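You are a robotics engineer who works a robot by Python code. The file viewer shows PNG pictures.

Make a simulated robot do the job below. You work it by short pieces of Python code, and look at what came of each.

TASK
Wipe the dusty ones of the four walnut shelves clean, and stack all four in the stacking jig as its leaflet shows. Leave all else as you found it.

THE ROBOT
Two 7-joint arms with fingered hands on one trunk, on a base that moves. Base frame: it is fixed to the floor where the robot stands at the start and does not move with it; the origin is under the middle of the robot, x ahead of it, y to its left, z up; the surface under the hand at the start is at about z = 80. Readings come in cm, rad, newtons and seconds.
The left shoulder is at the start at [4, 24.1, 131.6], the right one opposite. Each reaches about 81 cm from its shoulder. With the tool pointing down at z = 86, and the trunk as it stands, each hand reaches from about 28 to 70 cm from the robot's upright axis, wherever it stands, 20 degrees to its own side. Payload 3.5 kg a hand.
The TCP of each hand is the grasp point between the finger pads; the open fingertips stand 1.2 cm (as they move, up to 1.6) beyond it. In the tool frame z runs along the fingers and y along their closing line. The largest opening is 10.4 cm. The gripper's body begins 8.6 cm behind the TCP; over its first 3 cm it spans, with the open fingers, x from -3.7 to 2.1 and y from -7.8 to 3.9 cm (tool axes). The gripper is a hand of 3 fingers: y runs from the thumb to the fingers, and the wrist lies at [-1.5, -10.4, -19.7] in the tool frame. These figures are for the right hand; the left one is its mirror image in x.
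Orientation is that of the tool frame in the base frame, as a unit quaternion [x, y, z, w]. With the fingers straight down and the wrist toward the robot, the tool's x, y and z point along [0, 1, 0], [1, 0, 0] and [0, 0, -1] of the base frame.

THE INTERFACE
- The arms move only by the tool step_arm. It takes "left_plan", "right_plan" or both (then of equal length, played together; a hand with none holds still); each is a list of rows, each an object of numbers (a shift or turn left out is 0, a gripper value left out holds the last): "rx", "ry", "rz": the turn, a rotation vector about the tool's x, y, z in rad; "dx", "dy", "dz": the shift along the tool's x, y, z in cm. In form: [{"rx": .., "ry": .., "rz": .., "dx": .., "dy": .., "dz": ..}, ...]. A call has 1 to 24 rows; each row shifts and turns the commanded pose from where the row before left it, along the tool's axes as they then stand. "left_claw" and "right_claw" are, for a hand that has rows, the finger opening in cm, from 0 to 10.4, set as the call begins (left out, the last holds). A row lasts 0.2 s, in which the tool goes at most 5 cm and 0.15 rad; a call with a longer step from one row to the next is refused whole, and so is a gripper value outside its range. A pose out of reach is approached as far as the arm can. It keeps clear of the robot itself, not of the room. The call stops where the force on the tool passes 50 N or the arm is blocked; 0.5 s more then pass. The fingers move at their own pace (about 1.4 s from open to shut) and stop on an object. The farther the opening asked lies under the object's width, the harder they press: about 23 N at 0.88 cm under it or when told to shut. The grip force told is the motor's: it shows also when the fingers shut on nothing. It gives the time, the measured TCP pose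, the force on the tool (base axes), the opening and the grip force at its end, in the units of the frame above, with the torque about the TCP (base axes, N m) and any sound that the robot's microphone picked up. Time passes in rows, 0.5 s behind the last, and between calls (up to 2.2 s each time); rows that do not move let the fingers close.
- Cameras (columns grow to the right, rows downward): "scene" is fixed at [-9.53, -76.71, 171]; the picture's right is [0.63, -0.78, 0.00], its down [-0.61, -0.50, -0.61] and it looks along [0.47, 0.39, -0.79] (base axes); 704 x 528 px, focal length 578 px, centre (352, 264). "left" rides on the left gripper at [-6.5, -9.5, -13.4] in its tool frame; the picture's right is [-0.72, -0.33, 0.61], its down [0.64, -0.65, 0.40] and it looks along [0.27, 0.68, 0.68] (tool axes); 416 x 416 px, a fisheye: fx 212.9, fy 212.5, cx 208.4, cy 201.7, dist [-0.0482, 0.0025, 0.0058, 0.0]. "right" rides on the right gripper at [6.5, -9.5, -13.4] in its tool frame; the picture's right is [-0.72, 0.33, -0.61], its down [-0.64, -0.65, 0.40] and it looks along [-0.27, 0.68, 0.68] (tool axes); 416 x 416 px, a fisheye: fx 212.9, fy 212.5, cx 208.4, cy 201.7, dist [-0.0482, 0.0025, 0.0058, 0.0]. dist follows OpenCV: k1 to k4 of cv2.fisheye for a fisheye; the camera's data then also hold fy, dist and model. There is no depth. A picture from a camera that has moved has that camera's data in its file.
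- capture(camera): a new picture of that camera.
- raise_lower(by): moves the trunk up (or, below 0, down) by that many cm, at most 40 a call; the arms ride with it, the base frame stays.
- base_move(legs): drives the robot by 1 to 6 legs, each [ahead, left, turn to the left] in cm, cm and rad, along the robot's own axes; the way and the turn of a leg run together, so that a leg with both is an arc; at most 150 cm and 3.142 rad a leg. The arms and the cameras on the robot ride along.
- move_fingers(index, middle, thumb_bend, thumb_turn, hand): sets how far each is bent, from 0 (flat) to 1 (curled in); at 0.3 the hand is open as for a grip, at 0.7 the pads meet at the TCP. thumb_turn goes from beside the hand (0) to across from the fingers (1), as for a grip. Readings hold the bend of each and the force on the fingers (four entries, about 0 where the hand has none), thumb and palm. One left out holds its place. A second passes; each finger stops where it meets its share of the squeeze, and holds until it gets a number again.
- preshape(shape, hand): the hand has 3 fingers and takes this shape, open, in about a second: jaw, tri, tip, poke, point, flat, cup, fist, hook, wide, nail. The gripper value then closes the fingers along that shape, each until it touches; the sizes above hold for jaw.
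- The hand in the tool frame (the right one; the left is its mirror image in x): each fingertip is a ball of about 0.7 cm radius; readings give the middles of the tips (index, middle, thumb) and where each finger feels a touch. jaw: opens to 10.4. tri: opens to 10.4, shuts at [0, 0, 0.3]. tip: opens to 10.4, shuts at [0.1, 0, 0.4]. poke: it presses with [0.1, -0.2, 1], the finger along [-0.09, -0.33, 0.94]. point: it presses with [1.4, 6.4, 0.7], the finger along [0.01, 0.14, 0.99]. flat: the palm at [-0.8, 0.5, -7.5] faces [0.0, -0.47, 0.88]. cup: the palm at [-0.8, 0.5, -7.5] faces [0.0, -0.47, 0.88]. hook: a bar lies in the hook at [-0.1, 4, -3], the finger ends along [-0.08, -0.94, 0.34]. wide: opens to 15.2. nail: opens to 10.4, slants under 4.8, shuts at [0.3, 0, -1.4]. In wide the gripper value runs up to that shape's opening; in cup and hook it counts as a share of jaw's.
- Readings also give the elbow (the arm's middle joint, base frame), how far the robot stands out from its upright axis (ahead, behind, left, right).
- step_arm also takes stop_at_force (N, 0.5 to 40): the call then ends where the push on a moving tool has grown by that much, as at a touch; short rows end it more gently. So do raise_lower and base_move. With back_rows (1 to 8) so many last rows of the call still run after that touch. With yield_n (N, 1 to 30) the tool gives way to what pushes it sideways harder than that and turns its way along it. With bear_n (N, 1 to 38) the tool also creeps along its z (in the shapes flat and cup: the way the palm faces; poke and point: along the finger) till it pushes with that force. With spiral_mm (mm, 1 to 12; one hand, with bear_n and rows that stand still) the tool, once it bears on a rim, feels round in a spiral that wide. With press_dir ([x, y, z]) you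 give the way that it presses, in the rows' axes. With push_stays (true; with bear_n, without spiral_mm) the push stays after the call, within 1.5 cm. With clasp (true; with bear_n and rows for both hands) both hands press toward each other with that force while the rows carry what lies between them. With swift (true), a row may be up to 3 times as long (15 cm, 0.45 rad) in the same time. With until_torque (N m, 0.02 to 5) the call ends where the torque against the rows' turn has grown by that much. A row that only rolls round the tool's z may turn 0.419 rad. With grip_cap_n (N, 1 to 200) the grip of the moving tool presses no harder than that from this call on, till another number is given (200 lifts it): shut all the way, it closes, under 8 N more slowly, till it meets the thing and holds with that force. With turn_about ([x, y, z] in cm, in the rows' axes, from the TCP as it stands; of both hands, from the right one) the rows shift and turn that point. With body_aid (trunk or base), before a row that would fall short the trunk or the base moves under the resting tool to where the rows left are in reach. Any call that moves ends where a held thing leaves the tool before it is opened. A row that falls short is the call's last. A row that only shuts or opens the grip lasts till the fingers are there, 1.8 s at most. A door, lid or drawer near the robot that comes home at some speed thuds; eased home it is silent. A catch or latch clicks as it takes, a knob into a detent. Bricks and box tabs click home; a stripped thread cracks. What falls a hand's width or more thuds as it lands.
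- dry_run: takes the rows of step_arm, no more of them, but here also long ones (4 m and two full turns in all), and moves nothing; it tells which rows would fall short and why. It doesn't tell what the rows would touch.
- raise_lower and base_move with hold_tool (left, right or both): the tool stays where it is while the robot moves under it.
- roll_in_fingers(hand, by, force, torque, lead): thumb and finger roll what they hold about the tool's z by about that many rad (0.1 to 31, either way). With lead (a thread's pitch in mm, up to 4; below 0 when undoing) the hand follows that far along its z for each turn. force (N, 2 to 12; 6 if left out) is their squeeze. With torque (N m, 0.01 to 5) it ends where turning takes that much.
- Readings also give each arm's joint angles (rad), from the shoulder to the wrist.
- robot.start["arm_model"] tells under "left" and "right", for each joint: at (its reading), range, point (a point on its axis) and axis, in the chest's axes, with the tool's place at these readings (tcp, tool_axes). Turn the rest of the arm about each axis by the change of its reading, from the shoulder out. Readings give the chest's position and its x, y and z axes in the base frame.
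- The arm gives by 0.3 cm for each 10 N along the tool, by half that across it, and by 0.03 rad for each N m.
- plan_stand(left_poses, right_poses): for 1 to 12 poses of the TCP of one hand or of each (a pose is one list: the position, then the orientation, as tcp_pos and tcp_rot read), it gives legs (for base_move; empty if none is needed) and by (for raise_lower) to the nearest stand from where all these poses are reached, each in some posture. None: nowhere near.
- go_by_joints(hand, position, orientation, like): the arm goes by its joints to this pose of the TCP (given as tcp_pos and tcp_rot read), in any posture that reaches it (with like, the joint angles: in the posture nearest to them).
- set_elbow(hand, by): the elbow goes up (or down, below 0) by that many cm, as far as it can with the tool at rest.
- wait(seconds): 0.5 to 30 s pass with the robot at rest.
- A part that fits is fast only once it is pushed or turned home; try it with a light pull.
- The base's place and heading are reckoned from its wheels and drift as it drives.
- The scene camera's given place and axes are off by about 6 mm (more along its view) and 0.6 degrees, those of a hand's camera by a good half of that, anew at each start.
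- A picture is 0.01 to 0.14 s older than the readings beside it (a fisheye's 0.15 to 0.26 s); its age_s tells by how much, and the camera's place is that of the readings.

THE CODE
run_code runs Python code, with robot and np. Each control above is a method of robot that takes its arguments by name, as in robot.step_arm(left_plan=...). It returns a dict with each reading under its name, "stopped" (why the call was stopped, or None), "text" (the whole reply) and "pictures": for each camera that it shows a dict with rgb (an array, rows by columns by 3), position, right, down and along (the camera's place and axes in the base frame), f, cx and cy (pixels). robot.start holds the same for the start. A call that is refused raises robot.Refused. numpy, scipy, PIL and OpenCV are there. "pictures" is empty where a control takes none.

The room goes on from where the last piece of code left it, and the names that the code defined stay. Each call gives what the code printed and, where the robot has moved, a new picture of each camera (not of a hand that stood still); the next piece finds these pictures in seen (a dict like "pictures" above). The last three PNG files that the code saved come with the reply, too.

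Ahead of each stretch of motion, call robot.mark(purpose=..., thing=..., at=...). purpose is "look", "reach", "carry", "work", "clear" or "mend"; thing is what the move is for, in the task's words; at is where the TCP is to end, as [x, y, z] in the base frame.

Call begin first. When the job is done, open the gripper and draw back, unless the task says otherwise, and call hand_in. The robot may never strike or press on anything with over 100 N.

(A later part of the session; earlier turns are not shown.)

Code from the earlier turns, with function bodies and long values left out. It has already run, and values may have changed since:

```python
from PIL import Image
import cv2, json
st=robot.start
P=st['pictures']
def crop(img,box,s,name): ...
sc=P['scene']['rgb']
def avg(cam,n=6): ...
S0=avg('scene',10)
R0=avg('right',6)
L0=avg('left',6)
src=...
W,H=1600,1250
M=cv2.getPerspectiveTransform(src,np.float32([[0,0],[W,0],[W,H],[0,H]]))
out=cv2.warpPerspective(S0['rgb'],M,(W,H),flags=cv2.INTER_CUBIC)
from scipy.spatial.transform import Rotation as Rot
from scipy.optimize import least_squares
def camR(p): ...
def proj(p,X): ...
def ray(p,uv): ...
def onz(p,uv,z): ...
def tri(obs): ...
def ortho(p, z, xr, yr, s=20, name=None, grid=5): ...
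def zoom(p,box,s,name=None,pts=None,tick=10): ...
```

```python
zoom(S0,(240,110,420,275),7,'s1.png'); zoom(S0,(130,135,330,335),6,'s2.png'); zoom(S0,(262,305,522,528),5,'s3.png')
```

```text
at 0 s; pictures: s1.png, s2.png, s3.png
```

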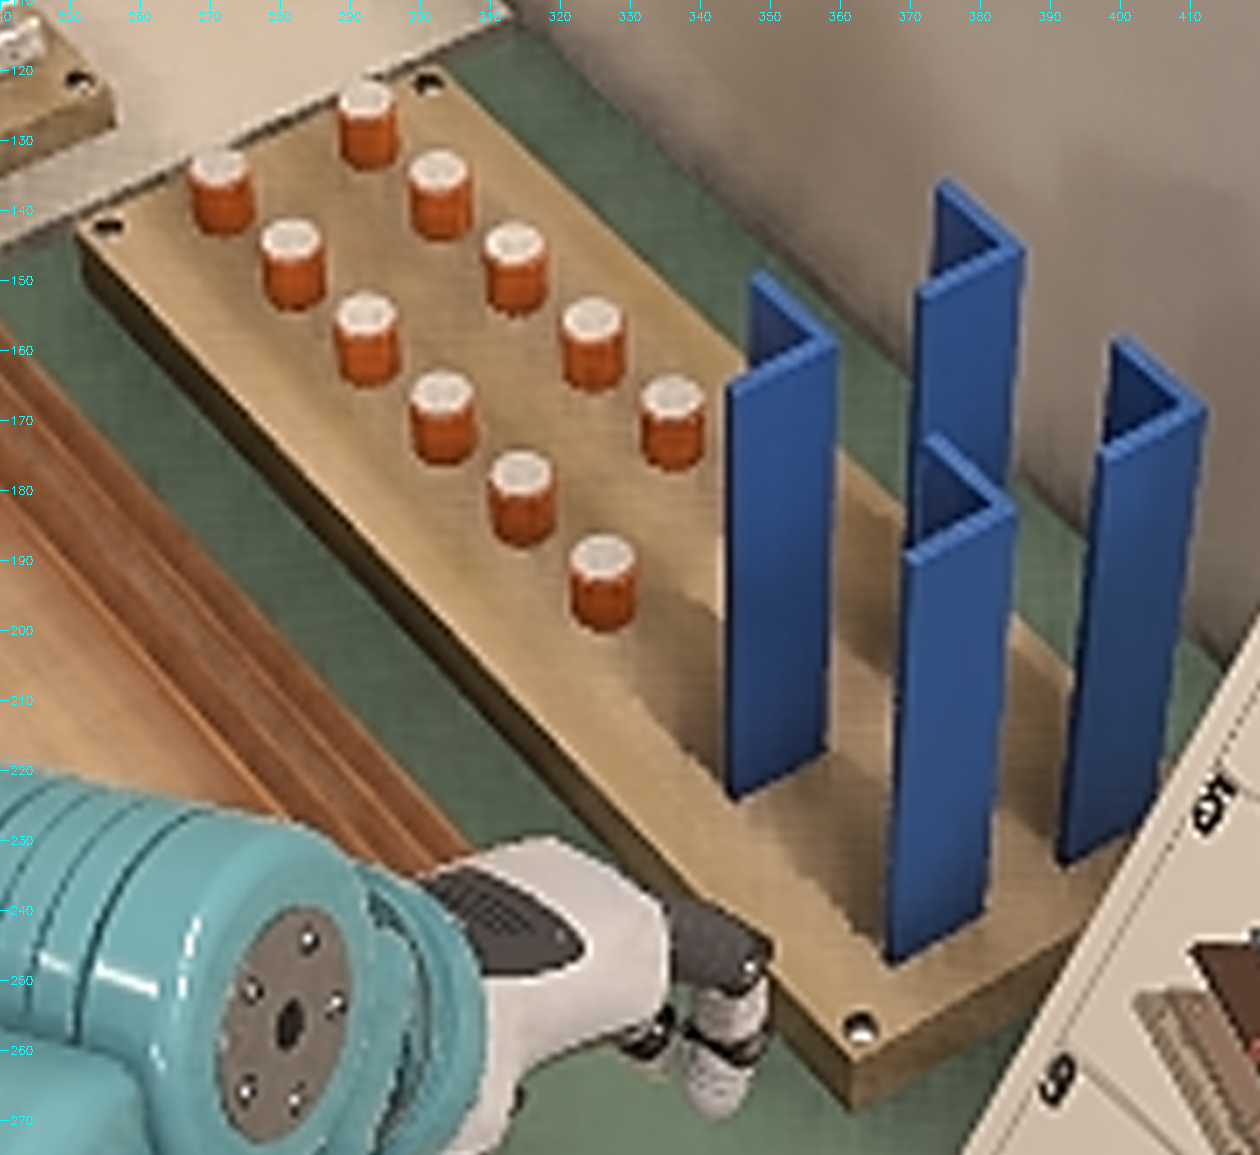

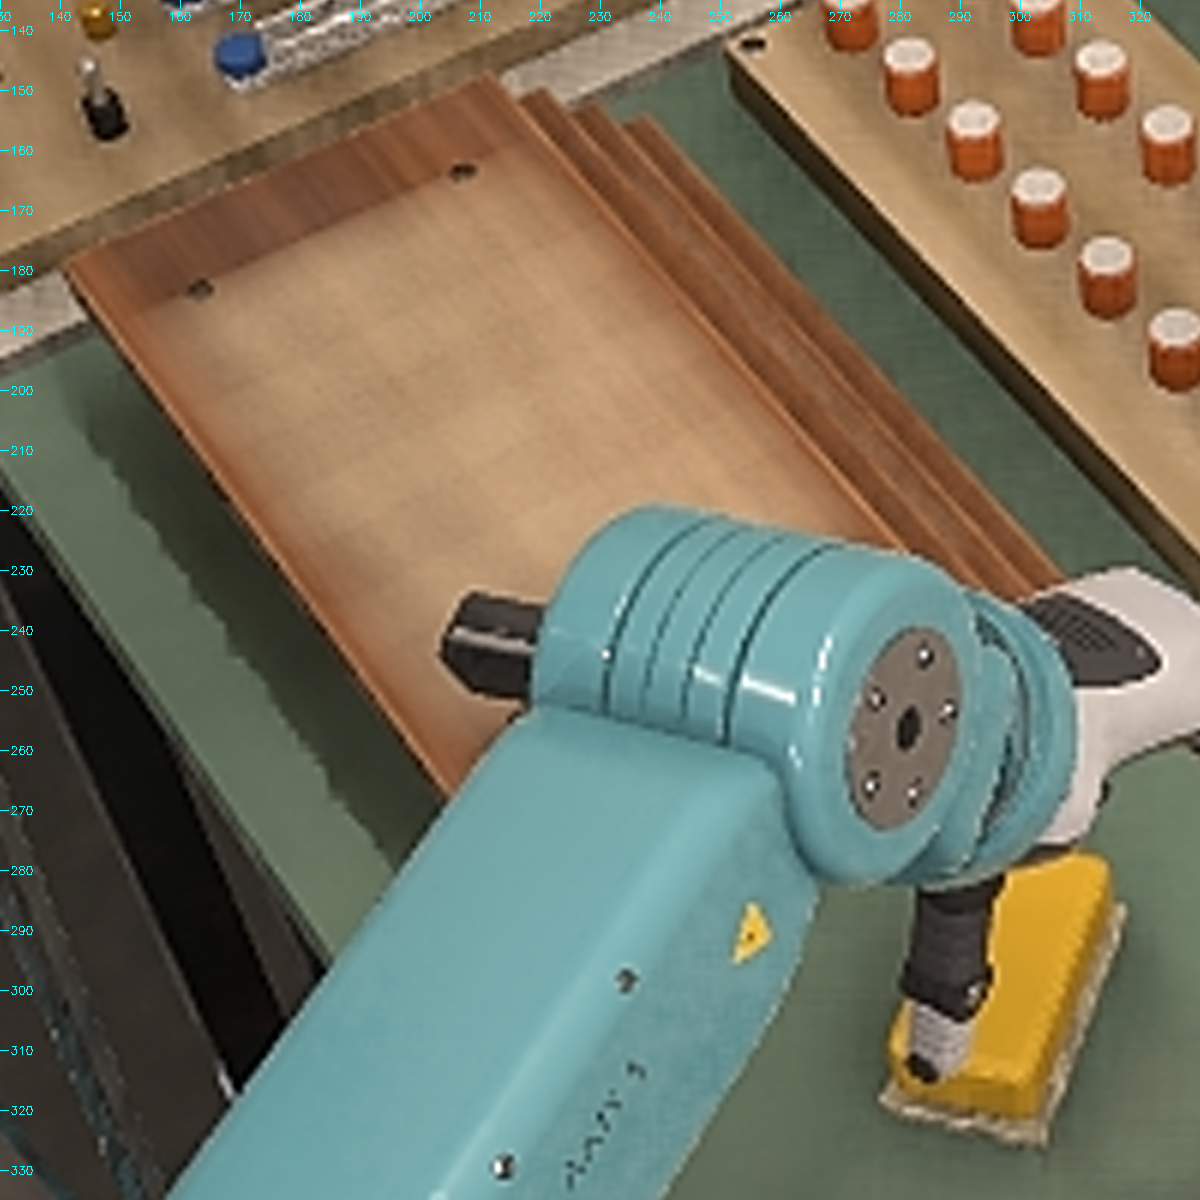

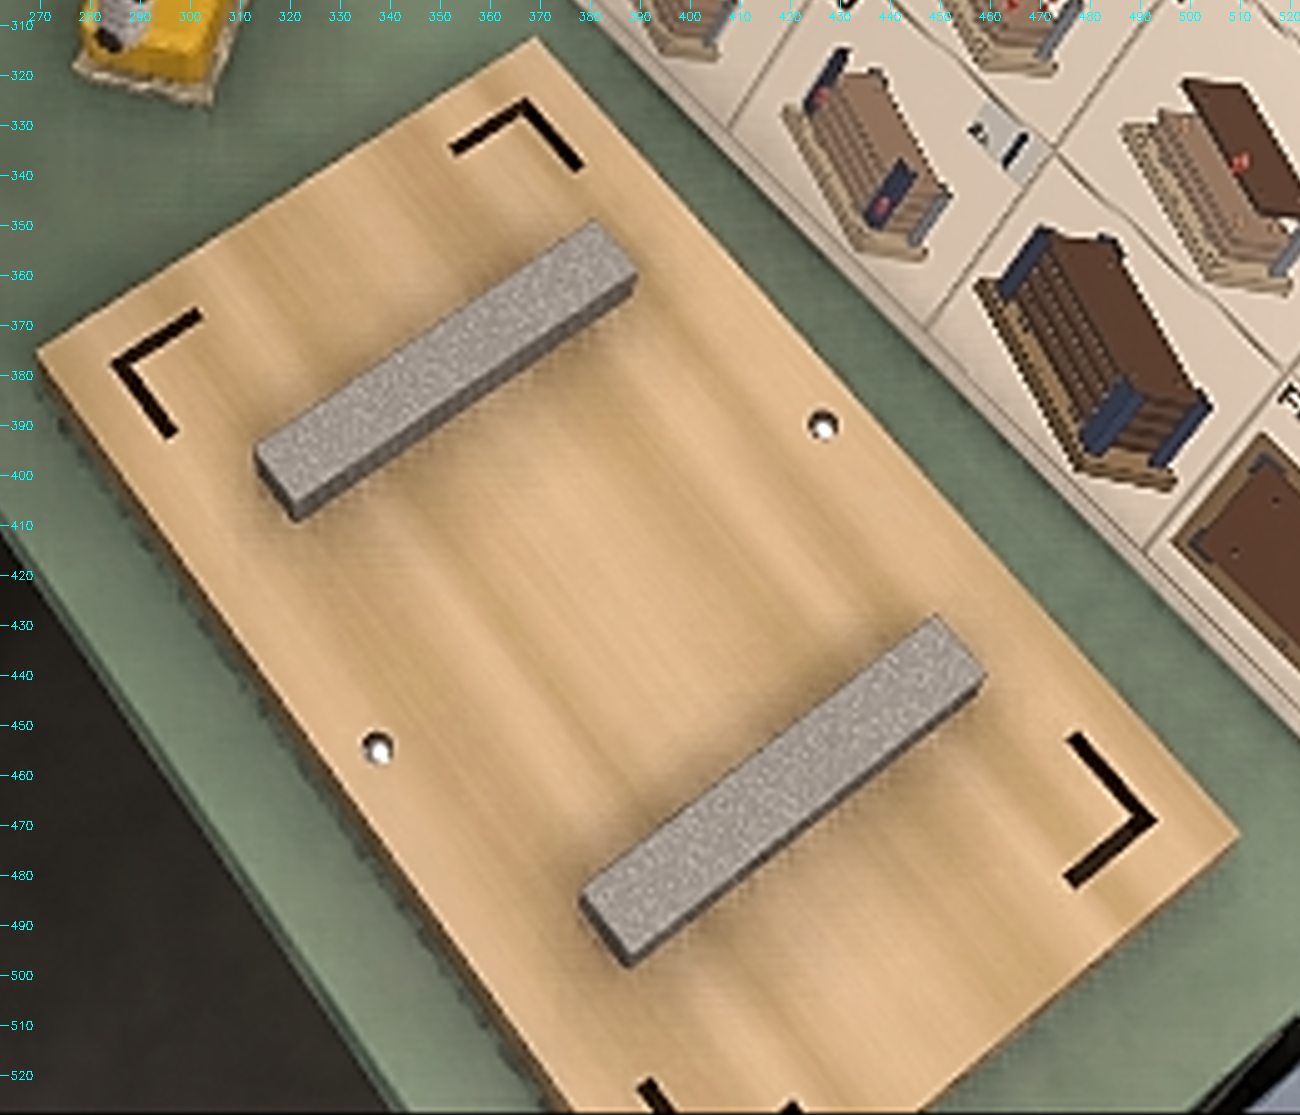

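```python
def cv_(o,s): return lambda x,y: np.array([o[0]+x/s,o[1]+y/s])
s1=cv_((240,110),7); s2=cv_((130,135),6); s3=cv_((262,305),5); r1=cv_((0,0),5); r2=cv_((90,200),5); l1=cv_((216,70),4)
CAM={'S':S0,'R0':R0,'L0':L0}; CAMT={'S':'scene','R0':'right','L0':'left'}
OBS={}
def add(n,c,uv): OBS.setdefault(n,{})[c]=np.array(uv,float)
for i,q in enumerate([(219,166),(291,238),(365,313),(441,389),(521,470),(602,554)]): add('N%d'%i,'S',s1(*q))
for i,q in enumerate([(366,98),(438,170),(514,241),(592,316),(672,395)]): add('F%d'%i,'S',s1(*q))
for i,q in enumerate([(499,262),(531,299),(568,343),(609,391),(654,445),(705,505)]): add('N%d'%i,'R0',r1(*q))
for i,q in enumerate([(583,257),(617,294),(655,336),(697,383),(743,434),(794,490)]): add('F%d'%i,'R0',r1(*q))
for i,q in enumerate([(177,678),(247,646),(317,610),(389,576),(459,538),(527,498)]): add('N%d'%i,'L0',l1(*q))
for i,q in enumerate([(155,594),(217,561),(283,526),(350,491),(416,455),(480,418)]): add('F%d'%i,'L0',l1(*q))
for n,a,b,c in [('pA',(838,344),(1057,398),(627,216)),('pB',(1025,249),(1132,402),(542,136)),('pC',(1018,513),(1196,551),(739,151)),('pD',(1207,409),(1257,538),(650,78)),('tNR',(860,1027),(868,873),(787,422))]:
    add(n,'S',s1(*a)); add(n,'R0',r1(*b)); add(n,'L0',l1(*c))
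add('tNL','S',s1(109,227)); add('tNL','L0',l1(178,751)); add('tFL','S',s1(429,83)); add('tFL','L0',l1(129,568))
add('hFL','S',s2(463,171)); add('hFL','L0',l1(324,967)); add('hFL','R0',r1(222,267))
add('hNL','S',s2(201,289)); add('hNL','L0',l1(362,1166))
add('hFR','L0',l1(787,744)); add('hFR','R0',r1(418,632))
add('cFL','S',s2(492,70)); add('cFL','L0',l1(227,928)); add('cFL','R0',r1(268,220))
add('cNL','S',s2(62,262)); add('cNL','L0',l1(285,1243))
for n,a,b in [('jFL',(524,106),(502,286)),('jNL',(120,365),(156,663)),('jFR',(1147,820),(949,745)),('jsF',(823,424),(773,561)),('jsN',(378,748),(527,949)),('jcFL',(536,36),(499,200)),('jcNL',(35,353),(47,660)),('b1N',(296,505),(430,812)),('b2N',(628,958),(757,1004))]:
    add(n,'S',s3(*a)); add(n,'R0',r2(*b))
for n in OBS:
    X,e=tri([(CAM[c],uv) for c,uv in OBS[n].items()]); print(n,X.round(2),e)
```

```text
N0 [58.82  0.87 84.89] [array([4.8, 5.7]), array([ 0.3, -4.4]), array([-1.5,  2.3])]
N1 [57.54 -3.4  85.15] [array([4.4, 5.5]), array([ 0.4, -4.6]), array([-1.1,  2.3])]
N2 [56.45 -7.57 85.21] [array([4.4, 5.3]), array([ 0.4, -5. ]), array([-0.7,  2.4])]
N3 [ 55.25 -11.7   85.35] [array([4. , 5.2]), array([ 0.1, -5.3]), array([-0.3,  1.8])]
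N4 [ 54.15 -15.81  85.38] [array([3.7, 4.9]), array([ 0.1, -5.4]), array([0. , 1.7])]
N5 [ 53.03 -19.95  85.48] [array([3.6, 4.4]), array([-0. , -5.5]), array([0.5, 1.9])]
F0 [63.97 -0.69 85.12] [array([4.2, 5.9]), array([ 0.5, -4.3]), array([-1.4,  1.9])]
F1 [62.89 -4.77 85.15] [array([4.1, 5.4]), array([ 0.4, -4.4]), array([-0.9,  2. ])]
F2 [61.76 -8.94 85.24] [array([3.9, 5.4]), array([ 0.5, -4.7]), array([-0.6,  1.9])]
F3 [ 60.61 -13.09  85.3 ] [array([3.6, 5.3]), array([ 0.4, -5. ]), array([-0.3,  1.7])]
F4 [ 59.46 -17.22  85.36] [array([3.4, 5. ]), array([ 0.2, -5.1]), array([0.1, 1.5])]
F5 [ 59.37 -21.91  83.86] [array([ 0.6, -0. ]), array([-0. ,  0.6])]
pA [ 52.94 -28.54  98.77] [array([3.2, 4.4]), array([ 0.2, -5.5]), array([0.3, 1.5])]
pB [ 58.91 -30.06  98.71] [array([2.7, 4.7]), array([ 0.4, -4.9]), array([0.1, 1.1])]
pC [ 50.98 -35.68  98.74] [array([2.3, 3.9]), array([ 0.2, -5.1]), array([0.5, 1. ])]
pD [ 56.93 -37.23  98.73] [array([2.1, 4.4]), array([ 0.2, -4.7]), array([0.3, 0.6])]
tNR [ 45.34 -35.49  83.43] [array([2.6, 3.1]), array([-0.6, -5.3]), array([1.4, 1.4])]
tNL [54.22  1.94 86.76] [array([ 1.7, -0.9]), array([0.4, 2. ])]
tFL [65.4  -1.07 86.8 ] [array([ 0.2, -0.3]), array([0.2, 0.3])]
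hFL [40.6   0.74 89.15] [array([5.6, 5.5]), array([-2.5,  2.8]), array([-0.5, -4.8])]
hNL [31.16  2.79 90.84] [array([4.7, 0.7]), array([-2.2,  4.8])]
hFR [ 34.99 -21.33  88.4 ] [array([-0. ,  0.3]), array([ 0.3, -0. ])]
cFL [44.71  3.86 88.97] [array([5.4, 6.1]), array([-2.9,  2.5]), array([-0.1, -4.6])]
cNL [29.13  7.41 90.58] [array([4.9, 1.4]), array([-2.9,  4.5])]
jFL [ 32.88 -45.42  84.7 ] [array([-0.7,  1.3]), array([ 0.9, -1.4])]
jNL [ 17.39 -41.37  84.77] [array([ 2.1, -1.1]), array([-2.4,  1.6])]
jFR [ 26.01 -74.91  83.32] [array([ 0.2, -0.2]), array([-0.1,  0.2])]
jsF [ 30.11 -60.11  83.84] [array([-0.4,  0.6]), array([ 0.3, -0.5])]
jsN [ 13.27 -55.76  83.78] [array([ 2. , -1.2]), array([-1.6,  1.4])]
jcFL [ 35.3  -44.05  84.79] [array([-0.8,  1.6]), array([ 1. , -1.8])]
jcNL [ 15.96 -38.98  84.81] [array([ 2.5, -1. ]), array([-2.9,  1.6])]
b1N [ 16.92 -49.32  85.86] [array([ 1.5, -1. ]), array([-1.5,  1.3])]
b2N [ 12.77 -65.49  84.99] [array([ 1.6, -1.2]), array([-1.1,  1.1])]
at 0 s; pictures: none, as the robot has not moved
```

```python
CAL={'scene':np.zeros(6),'right':np.zeros(6),'left':np.zeros(6)}
def fix(p,c):
    q=dict(p); Rm=camR(p); 
    U,_,Vt=np.linalg.svd(Rm); Rm=U@Vt
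    R2=Rot.from_rotvec(c[3:]).as_matrix().T@Rm
    q['position']=p['position']+c[:3]@Rm; q['right'],q['down'],q['along']=R2; return q
GROUPS=[['N%d'%i for i in range(6)]+['F%d'%i for i in range(6)],['pA','pB','pC','pD'],['tNR','tNL','tFL'],['hFL','hNL','hFR','cFL','cNL'],['jFL','jNL','jFR','jcFL','jcNL'],['jsF','jsN'],['b1N','b2N']]
KNOWN={}
def bundle(verbose=True):
    names=[n for n in OBS if len(OBS[n])>=2 or n in KNOWN]
    X0=[KNOWN[n][0] if n in KNOWN else tri([(fix(CAM[c],CAL[CAMT[c]]),uv) for c,uv in OBS[n].items()])[0] for n in names]
    ix={n:i for i,n in enumerate(names)}
    bycam={c:[n for n in names if c in OBS[n]] for c in CAM}
    def res(v,show=False):
        cal={'scene':v[:6],'right':v[6:12],'left':v[12:18]}; X=v[18:].reshape(-1,3); r=[]
        r+=list(v[:3]/np.array([.45,.45,.9]))+list(v[3:6]/np.radians(.5))
        for k in (6,12): r+=list(v[k:k+3]/.3)+list(v[k+3:k+6]/np.radians(.3))
        for c,ns in bycam.items():
            if not ns: continue
            e=proj(fix(CAM[c],cal[CAMT[c]]),X[[ix[n] for n in ns]])-np.array([OBS[n][c] for n in ns])
            if show: print(c,'rms',np.sqrt((e**2).mean()).round(2),'worst',ns[np.abs(e).max(1).argmax()],np.abs(e).max().round(2))
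            r+=list(e.ravel()/.4)
        for g in GROUPS:
            z=np.array([X[ix[n],2] for n in g if n in ix])
            if len(z): r+=list((z-z.mean())/.03)
        for n,(x,s) in KNOWN.items():
            if n in ix: r+=list((X[ix[n]]-x)/s)
        return np.array(r)
    v=np.concatenate([CAL['scene'],CAL['right'],CAL['left'],np.ravel(X0)])
    so=least_squares(res,v,loss='soft_l1',f_scale=2); v=so.x; res(v,True)
    cov=np.linalg.inv(so.jac.T@so.jac); sd=np.sqrt(np.diag(cov))
    CAL.update(scene=v[:6],right=v[6:12],left=v[12:18])
    for k in CAL: print(k,CAL[k][:3].round(2),np.degrees(CAL[k][3:]).round(2))
    PT={n:v[18:].reshape(-1,3)[ix[n]] for n in names}
    if verbose:
        for n in names: print(n,PT[n].round(2),sd[18:].reshape(-1,3)[ix[n]].round(2))
    return PT
PT=bundle()
```

```text
S rms 0.14 worst tFL 0.37
R0 rms 0.16 worst pC 0.46
L0 rms 0.12 worst tFL 0.31
scene [0.26 0.01 0.07] [-0.7   0.64 -0.13]
right [ 0.06 -0.05 -0.14] [0.12 0.03 0.48]
left [0.06 0.12 0.09] [-0.06  0.03 -0.2 ]
N0 [59.2   0.42 84.27] [0.41 0.35 0.38]
N1 [58.1  -3.75 84.27] [0.39 0.33 0.38]
N2 [57.06 -7.91 84.27] [0.38 0.3  0.38]
N3 [ 55.94 -12.04  84.27] [0.37 0.28 0.38]
N4 [ 54.87 -16.21  84.27] [0.36 0.27 0.38]
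N5 [ 53.81 -20.4   84.28] [0.35 0.26 0.38]
F0 [64.58 -1.03 84.27] [0.45 0.35 0.38]
F1 [63.53 -5.12 84.27] [0.43 0.33 0.38]
F2 [62.49 -9.29 84.27] [0.42 0.31 0.38]
F3 [ 61.38 -13.47  84.27] [0.41 0.29 0.38]
F4 [ 60.28 -17.65  84.27] [0.4  0.27 0.38]
F5 [ 59.21 -21.85  84.27] [0.4  0.27 0.38]
pA [ 53.51 -29.18  98.05] [0.33 0.24 0.29]
pB [ 59.56 -30.73  98.04] [0.37 0.25 0.29]
pC [ 51.54 -36.44  98.04] [0.31 0.25 0.29]
pD [ 57.6  -38.03  98.04] [0.35 0.27 0.29]
tNR [ 46.06 -36.26  82.09] [0.32 0.25 0.41]
tNL [56.5   3.05 82.08] [0.4  0.38 0.41]
tFL [68.59 -0.13 82.08] [0.5  0.38 0.41]
hFL [40.76  0.18 88.71] [0.29 0.32 0.34]
hNL [31.41  2.68 88.71] [0.27 0.33 0.34]
hFR [ 35.05 -21.25  88.71] [0.25 0.23 0.34]
cFL [44.79  3.17 88.7 ] [0.31 0.34 0.34]
cNL [29.32  7.26 88.71] [0.27 0.36 0.34]
jFL [ 34.17 -46.48  82.12] [0.26 0.28 0.39]
jNL [ 17.75 -42.16  82.12] [0.25 0.26 0.39]
jFR [ 26.3  -76.63  82.11] [0.29 0.47 0.39]
jsF [ 30.77 -61.64  82.15] [0.27 0.36 0.38]
jsN [ 13.27 -57.06  82.15] [0.28 0.33 0.38]
jcFL [ 36.8  -45.02  82.12] [0.27 0.27 0.39]
jcNL [ 16.24 -39.6   82.11] [0.25 0.25 0.39]
b1N [ 17.13 -50.51  83.85] [0.26 0.29 0.37]
b2N [ 12.7  -66.93  83.83] [0.29 0.39 0.37]
at 0 s; pictures: none, as the robot has not moved
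```

```python
TH=np.radians(-14.6)
RT=Rot.from_euler('z',TH).as_matrix()   # table->base ; table axes: (v fwd,u left,z)
def T2B(p): return np.asarray(p,float)@RT.T
def B2T(p): return np.asarray(p,float)@RT
def C(c): return fix(CAM[c],CAL[CAMT[c]])
for n in PT: print(n,B2T(PT[n]).round(2))
def orthoT(p,z,vr,ur,s=20,name=None,grid=5,pts=None):
    xs=vr[1]-np.arange(int((vr[1]-vr[0])*s))/s; ys=ur[1]-np.arange(int((ur[1]-ur[0])*s))/s
    Y,X=np.meshgrid(ys,xs); uv=proj(p,T2B(np.stack([X,Y,np.full_like(X,z)],-1))).astype(np.float32)
    o=cv2.remap(p['rgb'],uv[...,0],uv[...,1],cv2.INTER_CUBIC)
    if grid:
        for x in np.arange(np.ceil(vr[0]/grid)*grid,vr[1],grid):
            r=int(round((vr[1]-x)*s)); cv2.line(o,(0,r),(10,r),(0,255,255),1); cv2.putText(o,'%g'%x,(12,r+4),0,0.42,(0,255,255),1)
            for y in np.arange(np.ceil(ur[0]/grid)*grid,ur[1],grid):
                c=int(round((ur[1]-y)*s)); cv2.drawMarker(o,(c,r),(0,255,255),cv2.MARKER_CROSS,5,1)
        for y in np.arange(np.ceil(ur[0]/grid)*grid,ur[1],grid):
            c=int(round((ur[1]-y)*s)); cv2.line(o,(c,0),(c,10),(0,255,255),1); cv2.putText(o,'%g'%y,(c-12,24),0,0.42,(0,255,255),1)
    if pts is not None:
        for q in pts: cv2.drawMarker(o,(int(round((ur[1]-q[1])*s)),int(round((vr[1]-q[0])*s))),(0,255,0),cv2.MARKER_TILTED_CROSS,9,1)
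    if name: Image.fromarray(o).save(name)
    return o
orthoT(C('S'),80,(10,85),(-100,40),10,'o1.png',10)
g=(255*(R0['rgb']/255.)**0.6).astype(np.uint8)
zoom(g,(0,115,150,215),9,'r1.png')
# side view of the pile's right end, plane u=const
def planeimg(p,o,a,b,ar,br,s,name=None,gam=1):
    A,Bm=np.meshgrid(ar[0]+np.arange(int((ar[1]-ar[0])*s))/s,br[1]-np.arange(int((br[1]-br[0])*s))/s)
    X=np.array(o)+A[...,None]*np.array(a)+Bm[...,None]*np.array(b)
    uv=proj(p,T2B(X)).astype(np.float32); im=cv2.remap((255*(p['rgb']/255.)**gam).astype(np.uint8),uv[...,0],uv[...,1],cv2.INTER_CUBIC)
    for x in range(int(np.ceil(ar[0])),int(ar[1])+1):
        c=int((x-ar[0])*s); cv2.line(im,(c,0),(c,8),(0,255,255),1); cv2.putText(im,str(x),(c-8,20),0,0.4,(0,255,255),1)
    for y in range(int(np.ceil(br[0])),int(br[1])+1):
        r=int((br[1]-y)*s); cv2.line(im,(0,r),(8,r),(0,255,255),1); cv2.putText(im,str(y),(10,r+4),0,0.4,(0,255,255),1)
    if name: Image.fromarray(im).save(name)
    return im
print('hNR',B2T(onz(C('R0'),r1(111,765),88.7)),'cFR',B2T(onz(C('R0'),r1(574,697),88.7)),'cNR',B2T(onz(C('R0'),r1(53,955),88.7)))
uR=B2T(onz(C('R0'),r1(574,697),88.7))[1]
planeimg(C('R0'),(0,uR,0),(1,0,0),(0,0,1),(23,51),(77,91),45,'side.png',0.6);
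```

```text
N0 [57.18 15.33 84.27]
N1 [57.17 11.02 84.27]
N2 [57.22  6.73 84.27]
N3 [57.17  2.45 84.27]
N4 [57.19 -1.85 84.27]
N5 [57.21 -6.17 84.28]
F0 [62.75 15.28 84.27]
F1 [62.77 11.06 84.27]
F2 [62.81  6.76 84.27]
F3 [62.8   2.44 84.27]
F4 [62.78 -1.88 84.27]
F5 [62.81 -6.22 84.27]
pA [ 59.14 -14.75  98.05]
pB [ 65.38 -14.73  98.04]
pC [ 59.07 -22.27  98.04]
pD [ 65.33 -22.28  98.04]
tNR [ 53.71 -23.48  82.09]
tNL [53.91 17.19 82.08]
tFL [66.4  17.16 82.08]
hFL [39.4  10.45 88.71]
hNL [29.71 10.51 88.71]
hFR [ 39.27 -11.72  88.71]
cFL [42.54 14.36 88.7 ]
cNL [26.55 14.42 88.71]
jFL [ 44.79 -36.37  82.12]
jNL [ 27.81 -36.32  82.12]
jFR [ 44.76 -67.52  82.11]
jsF [ 45.31 -51.89  82.15]
jsN [ 27.23 -51.87  82.15]
jcFL [ 46.96 -34.29  82.12]
jcNL [ 25.7  -34.22  82.11]
b1N [ 29.31 -44.56  83.85]
b2N [ 29.16 -61.56  83.83]
hNR [ 29.65819713 -11.72785458  88.7       ] cFR [ 42.44157317 -15.70417953  88.7       ] cNR [ 26.44350403 -15.6057585   88.7       ]
at 0 s; pictures: o1.png, r1.png, side.png
```

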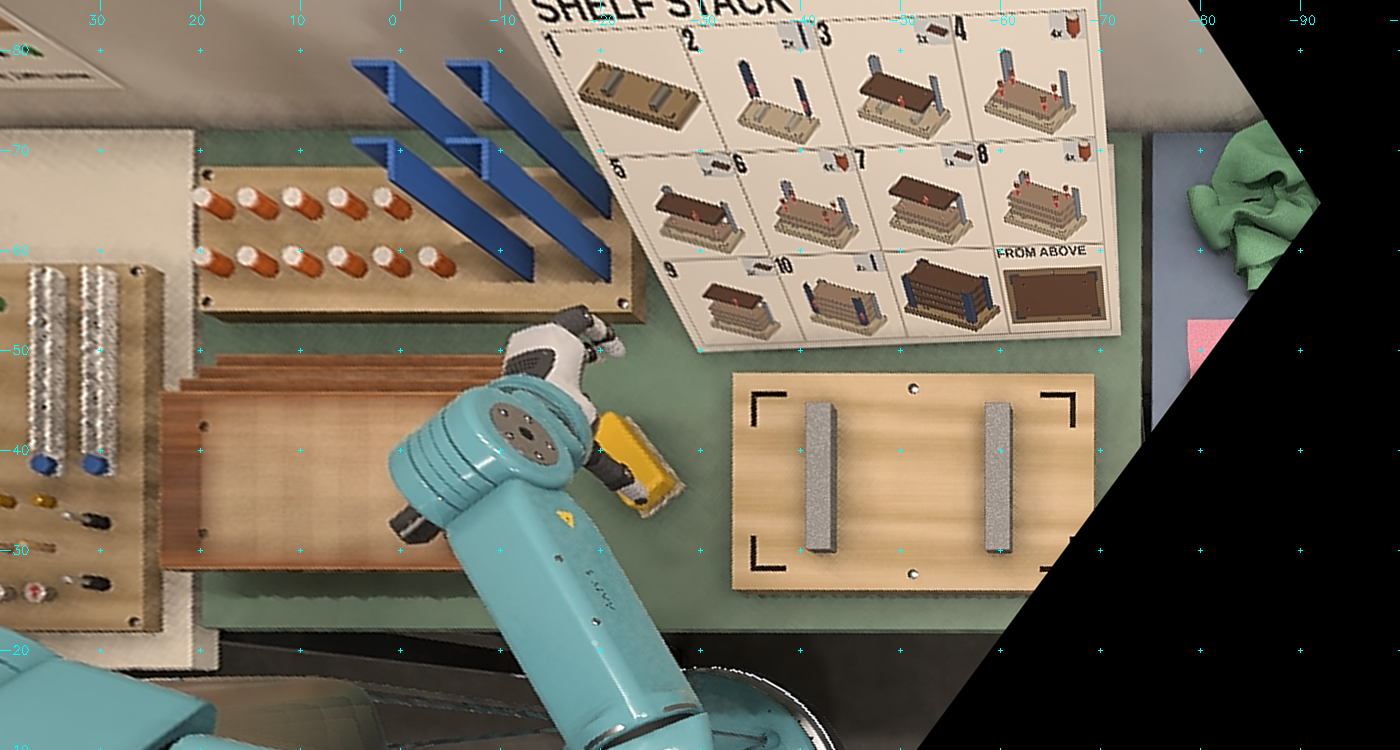

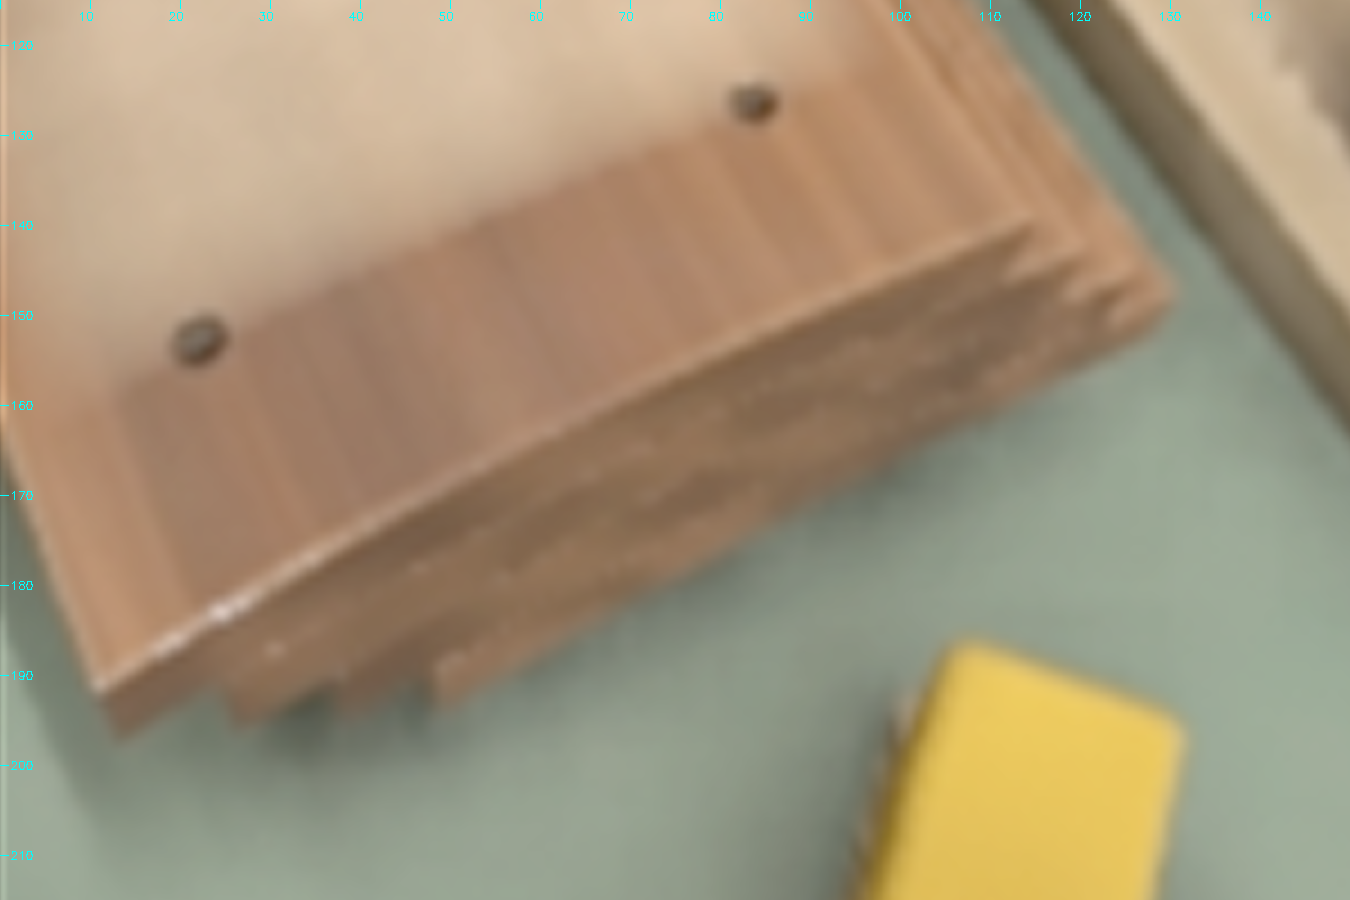

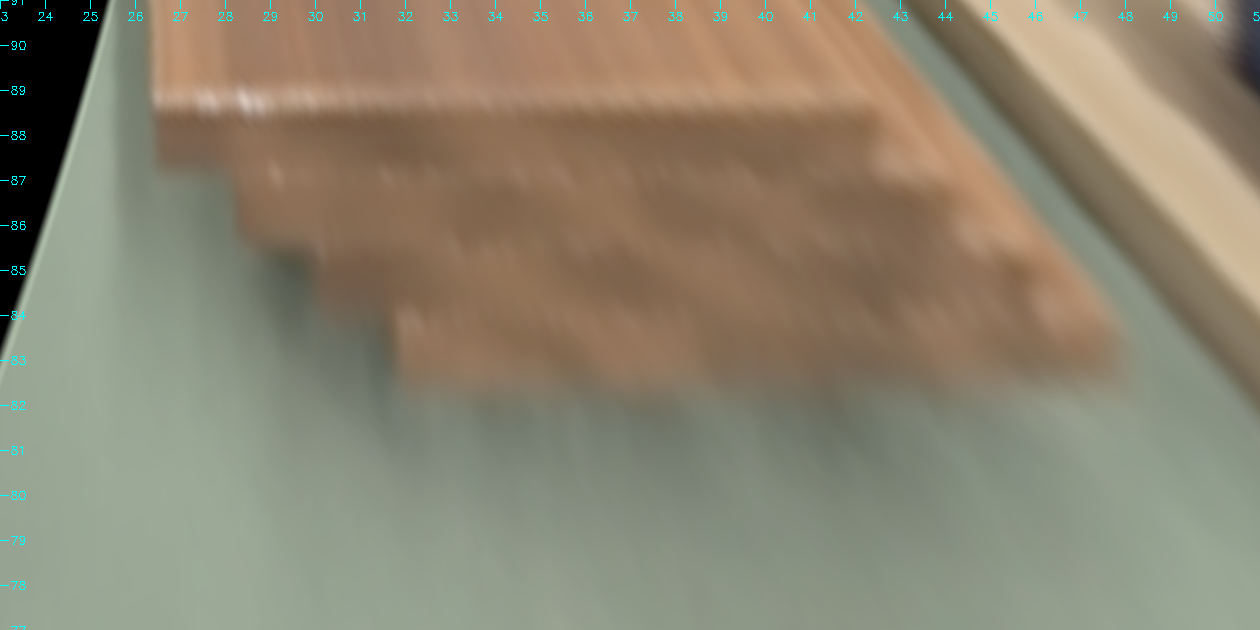

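```python
AM=st['arm_model']
def rod(a,t):
    K=np.array([[0,-a[2],a[1]],[a[2],0,-a[0]],[-a[1],a[0],0]]); return np.eye(3)+np.sin(t)*K+(1-np.cos(t))*K@K
for h in AM:
    m=AM[h]; m['A']=np.array(m['axis']); m['A']/=np.linalg.norm(m['A'],axis=1)[:,None]; m['P']=np.array(m['point']); m['q0']=np.array(m['at']); m['lo'],m['hi']=np.array(m['range']).T
    U,_,Vt=np.linalg.svd(np.array(m['tool_axes']).T); m['R']=U@Vt
def fk(h,q):
    m=AM[h]; R=np.eye(3); t=np.zeros(3); pts=[];ax=[]
    for i in range(7):
        pts.append(R@m['P'][i]+t); ax.append(R@m['A'][i])
        Ri=rod(m['A'][i],q[i]-m['q0'][i]); t=t+R@(m['P'][i]-Ri@m['P'][i]); R=R@Ri
    return R@np.array(m['tcp'])+t,R@m['R'],np.array(pts),np.array(ax)
def ik(h,p,Rm,q,it=60,mid=0.1):
    m=AM[h]; q=np.array(q,float); qm=(m['lo']+m['hi'])/2; rg=(m['hi']-m['lo'])/2
    for k in range(it):
        x,R,P_,A=fk(h,q); e=np.r_[(p-x)/25,Rot.from_matrix(Rm@R.T).as_rotvec()]
        J=np.vstack([np.cross(A,x-P_).T/25,A.T]); Ji=J.T@np.linalg.inv(J@J.T+1e-3*np.eye(6))
        g=-((q-qm)/rg)**5*mid*(k<it-8)
        dq=Ji@e+(np.eye(7)-Ji@J)@g; n=np.abs(dq).max(); 
        if n>.4: dq*=.4/n
        q=np.clip(q+dq,m['lo'],m['hi'])
        if n<2e-3 and np.linalg.norm(e)<2e-3: break
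    x,R,P_,A=fk(h,q); err=np.linalg.norm(np.r_[(p-x)/25,Rot.from_matrix(Rm@R.T).as_rotvec()])
    return q,err,np.minimum(q-m['lo'],m['hi']-q).min(),P_
DOWN=np.array([[0,1,0],[1,0,0],[0,0,-1.]]).T
def RTl(yaw=0,roll=0,pitch=0):
    # tool orientation in bench axes. roll>0: fingers point to the left(+u); pitch>0: fingers point forward
    return Rot.from_euler('z',yaw,degrees=True).as_matrix()@Rot.from_euler('x',roll,degrees=True).as_matrix()@Rot.from_euler('y',-pitch,degrees=True).as_matrix()@DOWN
print(RTl(0,30)[:,2],RTl(0,0,30)[:,2])
def poseB(pT,RT_): return list(T2B(pT))+list(Rot.from_matrix(RT@RT_).as_quat())
CH=np.array(st['chest axes']).T
def tochest(p,Rm,stand):
    v,u,hd,dz=stand; Rb=Rot.from_euler('z',hd,degrees=True).as_matrix(); Rc=Rb@CH; pc=np.array([v,u,0])+Rb@np.array([1.9,0,131.6+dz])
    return Rc.T@(np.array(p)-pc),Rc.T@Rm
SEED={'right':[[0.3,0.5,0.3,1.6,0,-1.2,0],AM['right']['at'],[0.85,0.2,0.7,1.7,0,-1.8,-0.7],[0.6,1.2,1.2,1.5,1,-1.2,0]],'left':[[0.3,0.5,-0.3,1.6,0,-1.2,0],[-0.88,0.79,-0.6,2.4,-0.75,-0.98,-0.3],AM['left']['at'],[0.6,1.2,-1.2,1.5,-1,-1.2,0]]}
def reach(h,p,Rm,stand):
    pc,Rc=tochest(p,Rm,stand); best=None
    for s in SEED[h]:
        q,e,mg,P_=ik(h,pc,Rc,s)
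        sc=-e*10 if e>0.01 else mg
        if best is None or sc>best[0]: best=(sc,q,P_)
        if sc>0.25: break
    return best
Lp=[poseB((34.5,15.1,88),RTl(0,-35)),poseB((39.9,15.1,83.2),RTl(0,-35)),poseB((36.3,-36.2,84.7),RTl(0,-35)),poseB((36.3,-36.2,98),RTl(0,-35))]
Rp=[poseB((34.5,-16.4,88),RTl(0,35)),poseB((39.9,-16.4,83.2),RTl(0,35)),poseB((36.3,-67.6,84.7),RTl(0,35)),poseB((36.3,-67.6,98),RTl(0,35))]
print(robot.plan_stand(left_poses=Lp,right_poses=Rp))
Rs=[poseB((62.8,15.3,83.6),RTl(40)),poseB((41.1,-63,86.8),RTl(0)),poseB((31.5,-40.8,86.8),RTl(0)),poseB((31.5,-40.8,95),RTl(0))]
print(robot.plan_stand(right_poses=Rs))
Ls=[poseB((62.8,15.3,83.6),RTl(0)),poseB((41.1,-63,86.8),RTl(-50)),poseB((31.5,-63,86.8),RTl(-50)),poseB((31.5,-40.8,95),RTl(-40))]
print(robot.plan_stand(left_poses=Ls))
print(robot.plan_stand(left_poses=Ls+Lp,right_poses=Rp))
print(robot.plan_stand(left_poses=Lp,right_poses=Rp+Rs))
```

```text
[ 0.         0.5       -0.8660254] [ 0.5        0.        -0.8660254]
{'stopped': None, 'text': 'legs: [[-7.5, -22.5, 0.0], [0.0, 0.0, -0.262]]\nby: -10.0', 'legs': [[-7.5, -22.5, 0.0], [0.0, 0.0, -0.262]], 'by': -10.0, 'pictures': {}}
{'stopped': None, 'text': 'legs: []\nby: -40.0', 'legs': [], 'by': -40.0, 'pictures': {}}
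{'stopped': None, 'text': 'legs: [[-7.5, -15.0, 0.0], [0.0, 0.0, -1.047]]\nby: -30.0', 'legs': [[-7.5, -15.0, 0.0], [0.0, 0.0, -1.047]], 'by': -30.0, 'pictures': {}}
{'stopped': None, 'text': 'legs: [[-22.5, -22.5, 0.0], [0.0, 0.0, -0.524]]\nby: -40.0', 'legs': [[-22.5, -22.5, 0.0], [0.0, 0.0, -0.524]], 'by': -40.0, 'pictures': {}}
{'stopped': None, 'text': 'legs: None\nby: None', 'legs': None, 'by': None, 'pictures': {}}
at 0 s; pictures: scene
```

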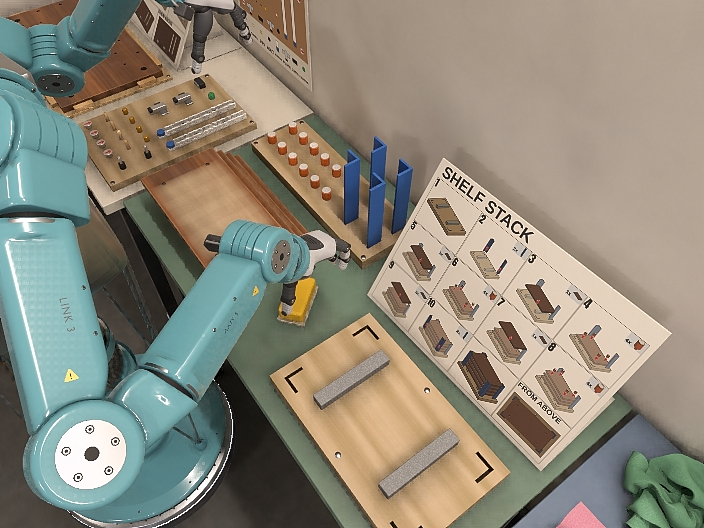

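```python
def ps(L=None,R=None):
    kw={}
    if L: kw['left_poses']=L
    if R: kw['right_poses']=R
    r=robot.plan_stand(**kw)
    if r['legs'] is None: return None
    x=y=0;h=0
    for a,l,t in r['legs']: x+=a;y+=l;h+=t
    return B2T([x,y,0])[:2].round(1),round(np.degrees(h-TH),1),r['by']
Ls2=[poseB((62.8,15.3,83.6),RTl(0)),poseB((41.1,-40.8,86.8),RTl(-45)),poseB((31.5,-40.8,86.8),RTl(-50)),poseB((31.5,-40.8,97),RTl(-50))]
Rs2=[poseB((62.8,2.4,83.6),RTl(35)),poseB((41.1,-63,86.8),RTl(40)),poseB((31.5,-63,86.8),RTl(0)),poseB((31.5,-63,97),RTl(0))]
Rs3=[poseB((62.8,-6.2,83.6),RTl(35)),poseB((41.1,-63,86.8),RTl(40))]
Ls3=Ls2+[poseB((31.5,-63,86.8),RTl(-70))]
print(ps(Ls2,Rs2)); print(ps(Ls2+Lp,Rs2+Rp)); print(ps(Ls2+Lp,Rs3+Rp)); print(ps(Ls3+Lp,Rs3+Rp)); print(ps(Lp,Rp))
def rows_to(p0,R0_,p1,R1_):
    d=R0_.T@(np.array(p1)-p0); rv=Rot.from_matrix(R0_.T@R1_).as_rotvec()
    return dict(dx=d[0],dy=d[1],dz=d[2],rx=rv[0],ry=rv[1],rz=rv[2])
pR=np.array(st['right_tcp_pos']); RR=Rot.from_quat(st['right_tcp_rot']).as_matrix()
r=robot.dry_run(right_plan=[rows_to(pR,RR,T2B((62.8,2.4,83.6)),RT@RTl(35))]); print(r)
```

```text
None
None
None
None
(array([ -1.6, -23.7]), np.float64(-0.4), -10.0)
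{'stopped': None, 'text': 'every row is in reach\nright fingertips at the last pose, as now bent (base frame): [[66.7, -11.1, 83.2], [67.4, -12.7, 83.1], [55.9, -15.7, 83.3]]', 'every row is in reach': '', 'right fingertips at the last pose, as now bent (base frame)': [[66.7, -11.1, 83.2], [67.4, -12.7, 83.1], [55.9, -15.7, 83.3]], 'pictures': {}}
at 0 s; pictures: scene
```

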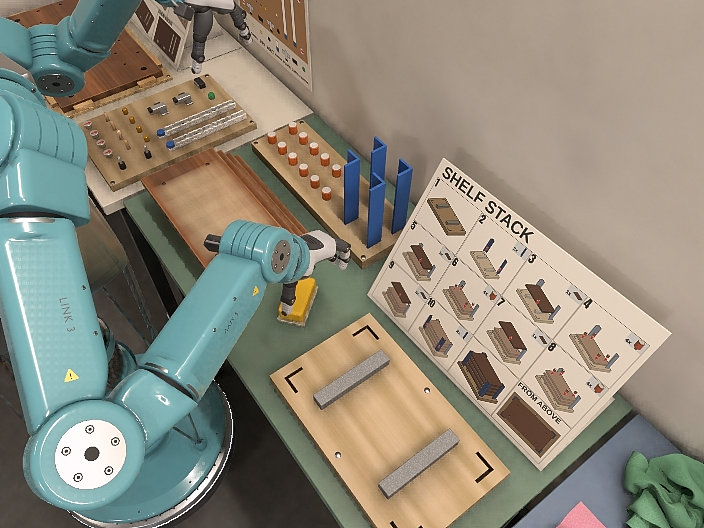

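```python
tests={'F0':[((62.8,15.3,83.6),y) for y in (0,20,35,50)],'N5':[((57.2,-6.2,83.6),y) for y in (0,35)],
'FR':[((41.1,-63,86.8),y) for y in (25,40)],'FRhi':[((41.1,-63,100),40)],'FL':[((41.1,-40.8,86.8),y) for y in (-40,)],'FLhi':[((41.1,-40.8,101),-40)],
'NL':[((31.5,-40.8,86.8),y) for y in (-40,0,40)],'NLhi':[((31.5,-40.8,101),y) for y in (-40,0,40)],'NR':[((31.5,-63,86.8),y) for y in (0,40)],
'pA':[((59,-13,97),y) for y in (0,-90,90)],'pD':[((65,-21,97),y) for y in (0,-90,90)],
'sFR':[((44.8,-66,97),y) for y in (0,-90)],'sFL':[((44.8,-38,97),y) for y in (0,90)],'sNL':[((27.8,-38,97),y) for y in (0,90,-90,180)],'sNR':[((27.8,-66,97),y) for y in (0,-90)]}
for stand in [(0,0,14.6,-10),(0,0,14.6,-20),(1,-2,25,-12)]:
    print(stand)
    for k,L in tests.items():
        out=[]
        for p,y in L:
            b=reach('right',p,RTl(y),stand); out.append('%d:%.2f(el%.1f)'%(y,b[0],b[1][3]))
        print('  ',k,' '.join(out))
```

```text
(0, 0, 14.6, -10)
   F0 0:-0.15(el0.3) 20:0.24(el0.5) 35:0.29(el0.5) 50:0.22(el0.3)
   N5 0:0.53(el1.6) 35:0.70(el1.6)
   FR 25:0.62(el1.0) 40:0.51(el0.7)
   FRhi 40:0.31(el0.9)
   FL -40:0.25(el2.3)
   FLhi -40:0.09(el2.4)
   NL -40:0.00(el2.5) 0:0.15(el2.4) 40:0.40(el2.1)
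   NLhi -40:-3.07(el2.5) 0:-0.28(el2.5) 40:0.26(el2.3)
   NR 0:0.61(el1.5) 40:0.44(el1.1)
   pA 0:0.45(el1.8) -90:0.04(el1.2) 90:0.48(el1.2)
   pD 0:0.39(el1.6) -90:0.21(el0.9) 90:0.36(el0.5)
   sFR 0:0.59(el1.2) -90:0.42(el1.4)
   sFL 0:0.27(el2.2) 90:0.45(el1.6)
   sNL 0:-2.32(el2.5) 90:0.23(el2.1) -90:-2.98(el2.5) 180:0.09(el2.2)
   sNR 0:0.39(el1.5) -90:0.53(el1.9)
(0, 0, 14.6, -20)
   F0 0:0.24(el0.7) 20:0.28(el0.9) 35:0.32(el0.9) 50:0.33(el0.8)
   N5 0:0.28(el1.8) 35:0.50(el1.8)
   FR 25:0.44(el1.1) 40:0.36(el0.9)
   FRhi 40:0.14(el0.9)
   FL -40:0.11(el2.4)
   FLhi -40:0.14(el2.4)
   NL -40:-2.68(el2.5) 0:0.00(el2.5) 40:0.28(el2.2)
   NLhi -40:-1.49(el2.5) 0:0.05(el2.5) 40:0.21(el2.2)
   NR 0:0.43(el1.6) 40:0.27(el1.2)
   pA 0:0.37(el1.8) -90:-0.65(el1.1) 90:0.39(el1.2)
   pD 0:0.47(el1.6) -90:0.16(el0.9) 90:0.26(el0.5)
   sFR 0:0.41(el1.2) -90:0.35(el1.4)
   sFL 0:0.27(el2.2) 90:0.30(el1.6)
   sNL 0:-1.98(el2.5) 90:0.09(el2.1) -90:-2.65(el2.5) 180:0.14(el2.2)
   sNR 0:0.25(el1.5) -90:0.30(el1.9)
(1, -2, 25, -12)
   F0 0:0.31(el0.9) 20:0.40(el1.0) 35:0.45(el1.1) 50:0.47(el1.0)
   N5 0:0.45(el1.9) 35:0.62(el1.9)
   FR 25:0.51(el1.2) 40:0.42(el1.0)
   FRhi 40:0.18(el1.1)
   FL -40:0.07(el2.4)
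   FLhi -40:-0.89(el2.5)
   NL -40:-2.30(el2.5) 0:0.05(el2.5) 40:0.30(el2.2)
   NLhi -40:-4.55(el2.5) 0:-1.19(el2.5) 40:0.18(el2.3)
   NR 0:0.47(el1.6) 40:0.33(el1.2)
   pA 0:0.40(el2.1) -90:0.02(el1.5) 90:0.52(el1.5)
   pD 0:0.58(el1.8) -90:0.20(el1.3) 90:0.41(el1.1)
   sFR 0:0.42(el1.3) -90:0.33(el1.6)
   sFL 0:0.11(el2.4) 90:0.25(el1.8)
   sNL 0:-3.08(el2.5) 90:0.13(el2.3) -90:-5.63(el2.5) 180:0.16(el2.4)
   sNR 0:0.33(el1.5) -90:0.48(el2.0)
at 0 s; pictures: none, as the robot has not moved
```

```python
for nm,a,b in [('dFRtop',r1(656,978),s2(1106,862)),('dNRtop',r1(608,1234),s2(1033,1082)),('dNRbot',r1(596,1270),s2(1045,1142)),('dNLbot',r1(438,1220),s2(881,1102))]:
    X,e=tri([(C('R0'),a),(C('S'),b)]); print(nm,B2T(X).round(2),e)
a=orthoT(C('R0'),83.4,(32,48),(-32,-16),35,grid=2); b=orthoT(C('S'),83.4,(32,48),(-32,-16),35,grid=2)
c=orthoT(C('R0'),80,(32,48),(-32,-16),35,grid=2); d=orthoT(C('S'),80,(32,48),(-32,-16),35,grid=2)
Image.fromarray(np.vstack([np.hstack([a,b]),np.hstack([c,d])])).save('o1.png')
Image.fromarray(np.hstack([orthoT(C('S'),98.04,(54,68),(-24,-9),45,grid=1),orthoT(C('L0'),98.04,(54,68),(-24,-9),45,grid=1)])).save('o2.png')
Image.fromarray(np.vstack([np.hstack([orthoT(C('S'),82.12,(40,47),(-41,-34),70,grid=1),orthoT(C('S'),82.12,(40,47),(-70,-63),70,grid=1)]),np.hstack([orthoT(C('S'),82.12,(26,33),(-41,-34),70,grid=1),orthoT(C('R0'),82.12,(26,33),(-41,-34),70,grid=1)])])).save('o3.png')
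```

```text
dFRtop [ 42.82 -22.79  83.02] [array([-0.1,  0.2]), array([ 0.1, -0.1])]
dNRtop [ 36.6  -27.91  82.55] [array([ 0.2, -0.2]), array([-0.2,  0.2])]
dNRbot [ 36.49 -28.49  80.  ] [array([ 0.1, -0.1]), array([-0.1,  0.1])]
dNLbot [ 33.26 -24.46  80.22] [array([-0.3,  0.2]), array([ 0.2, -0.2])]
at 0 s; pictures: o1.png, o2.png, o3.png
```

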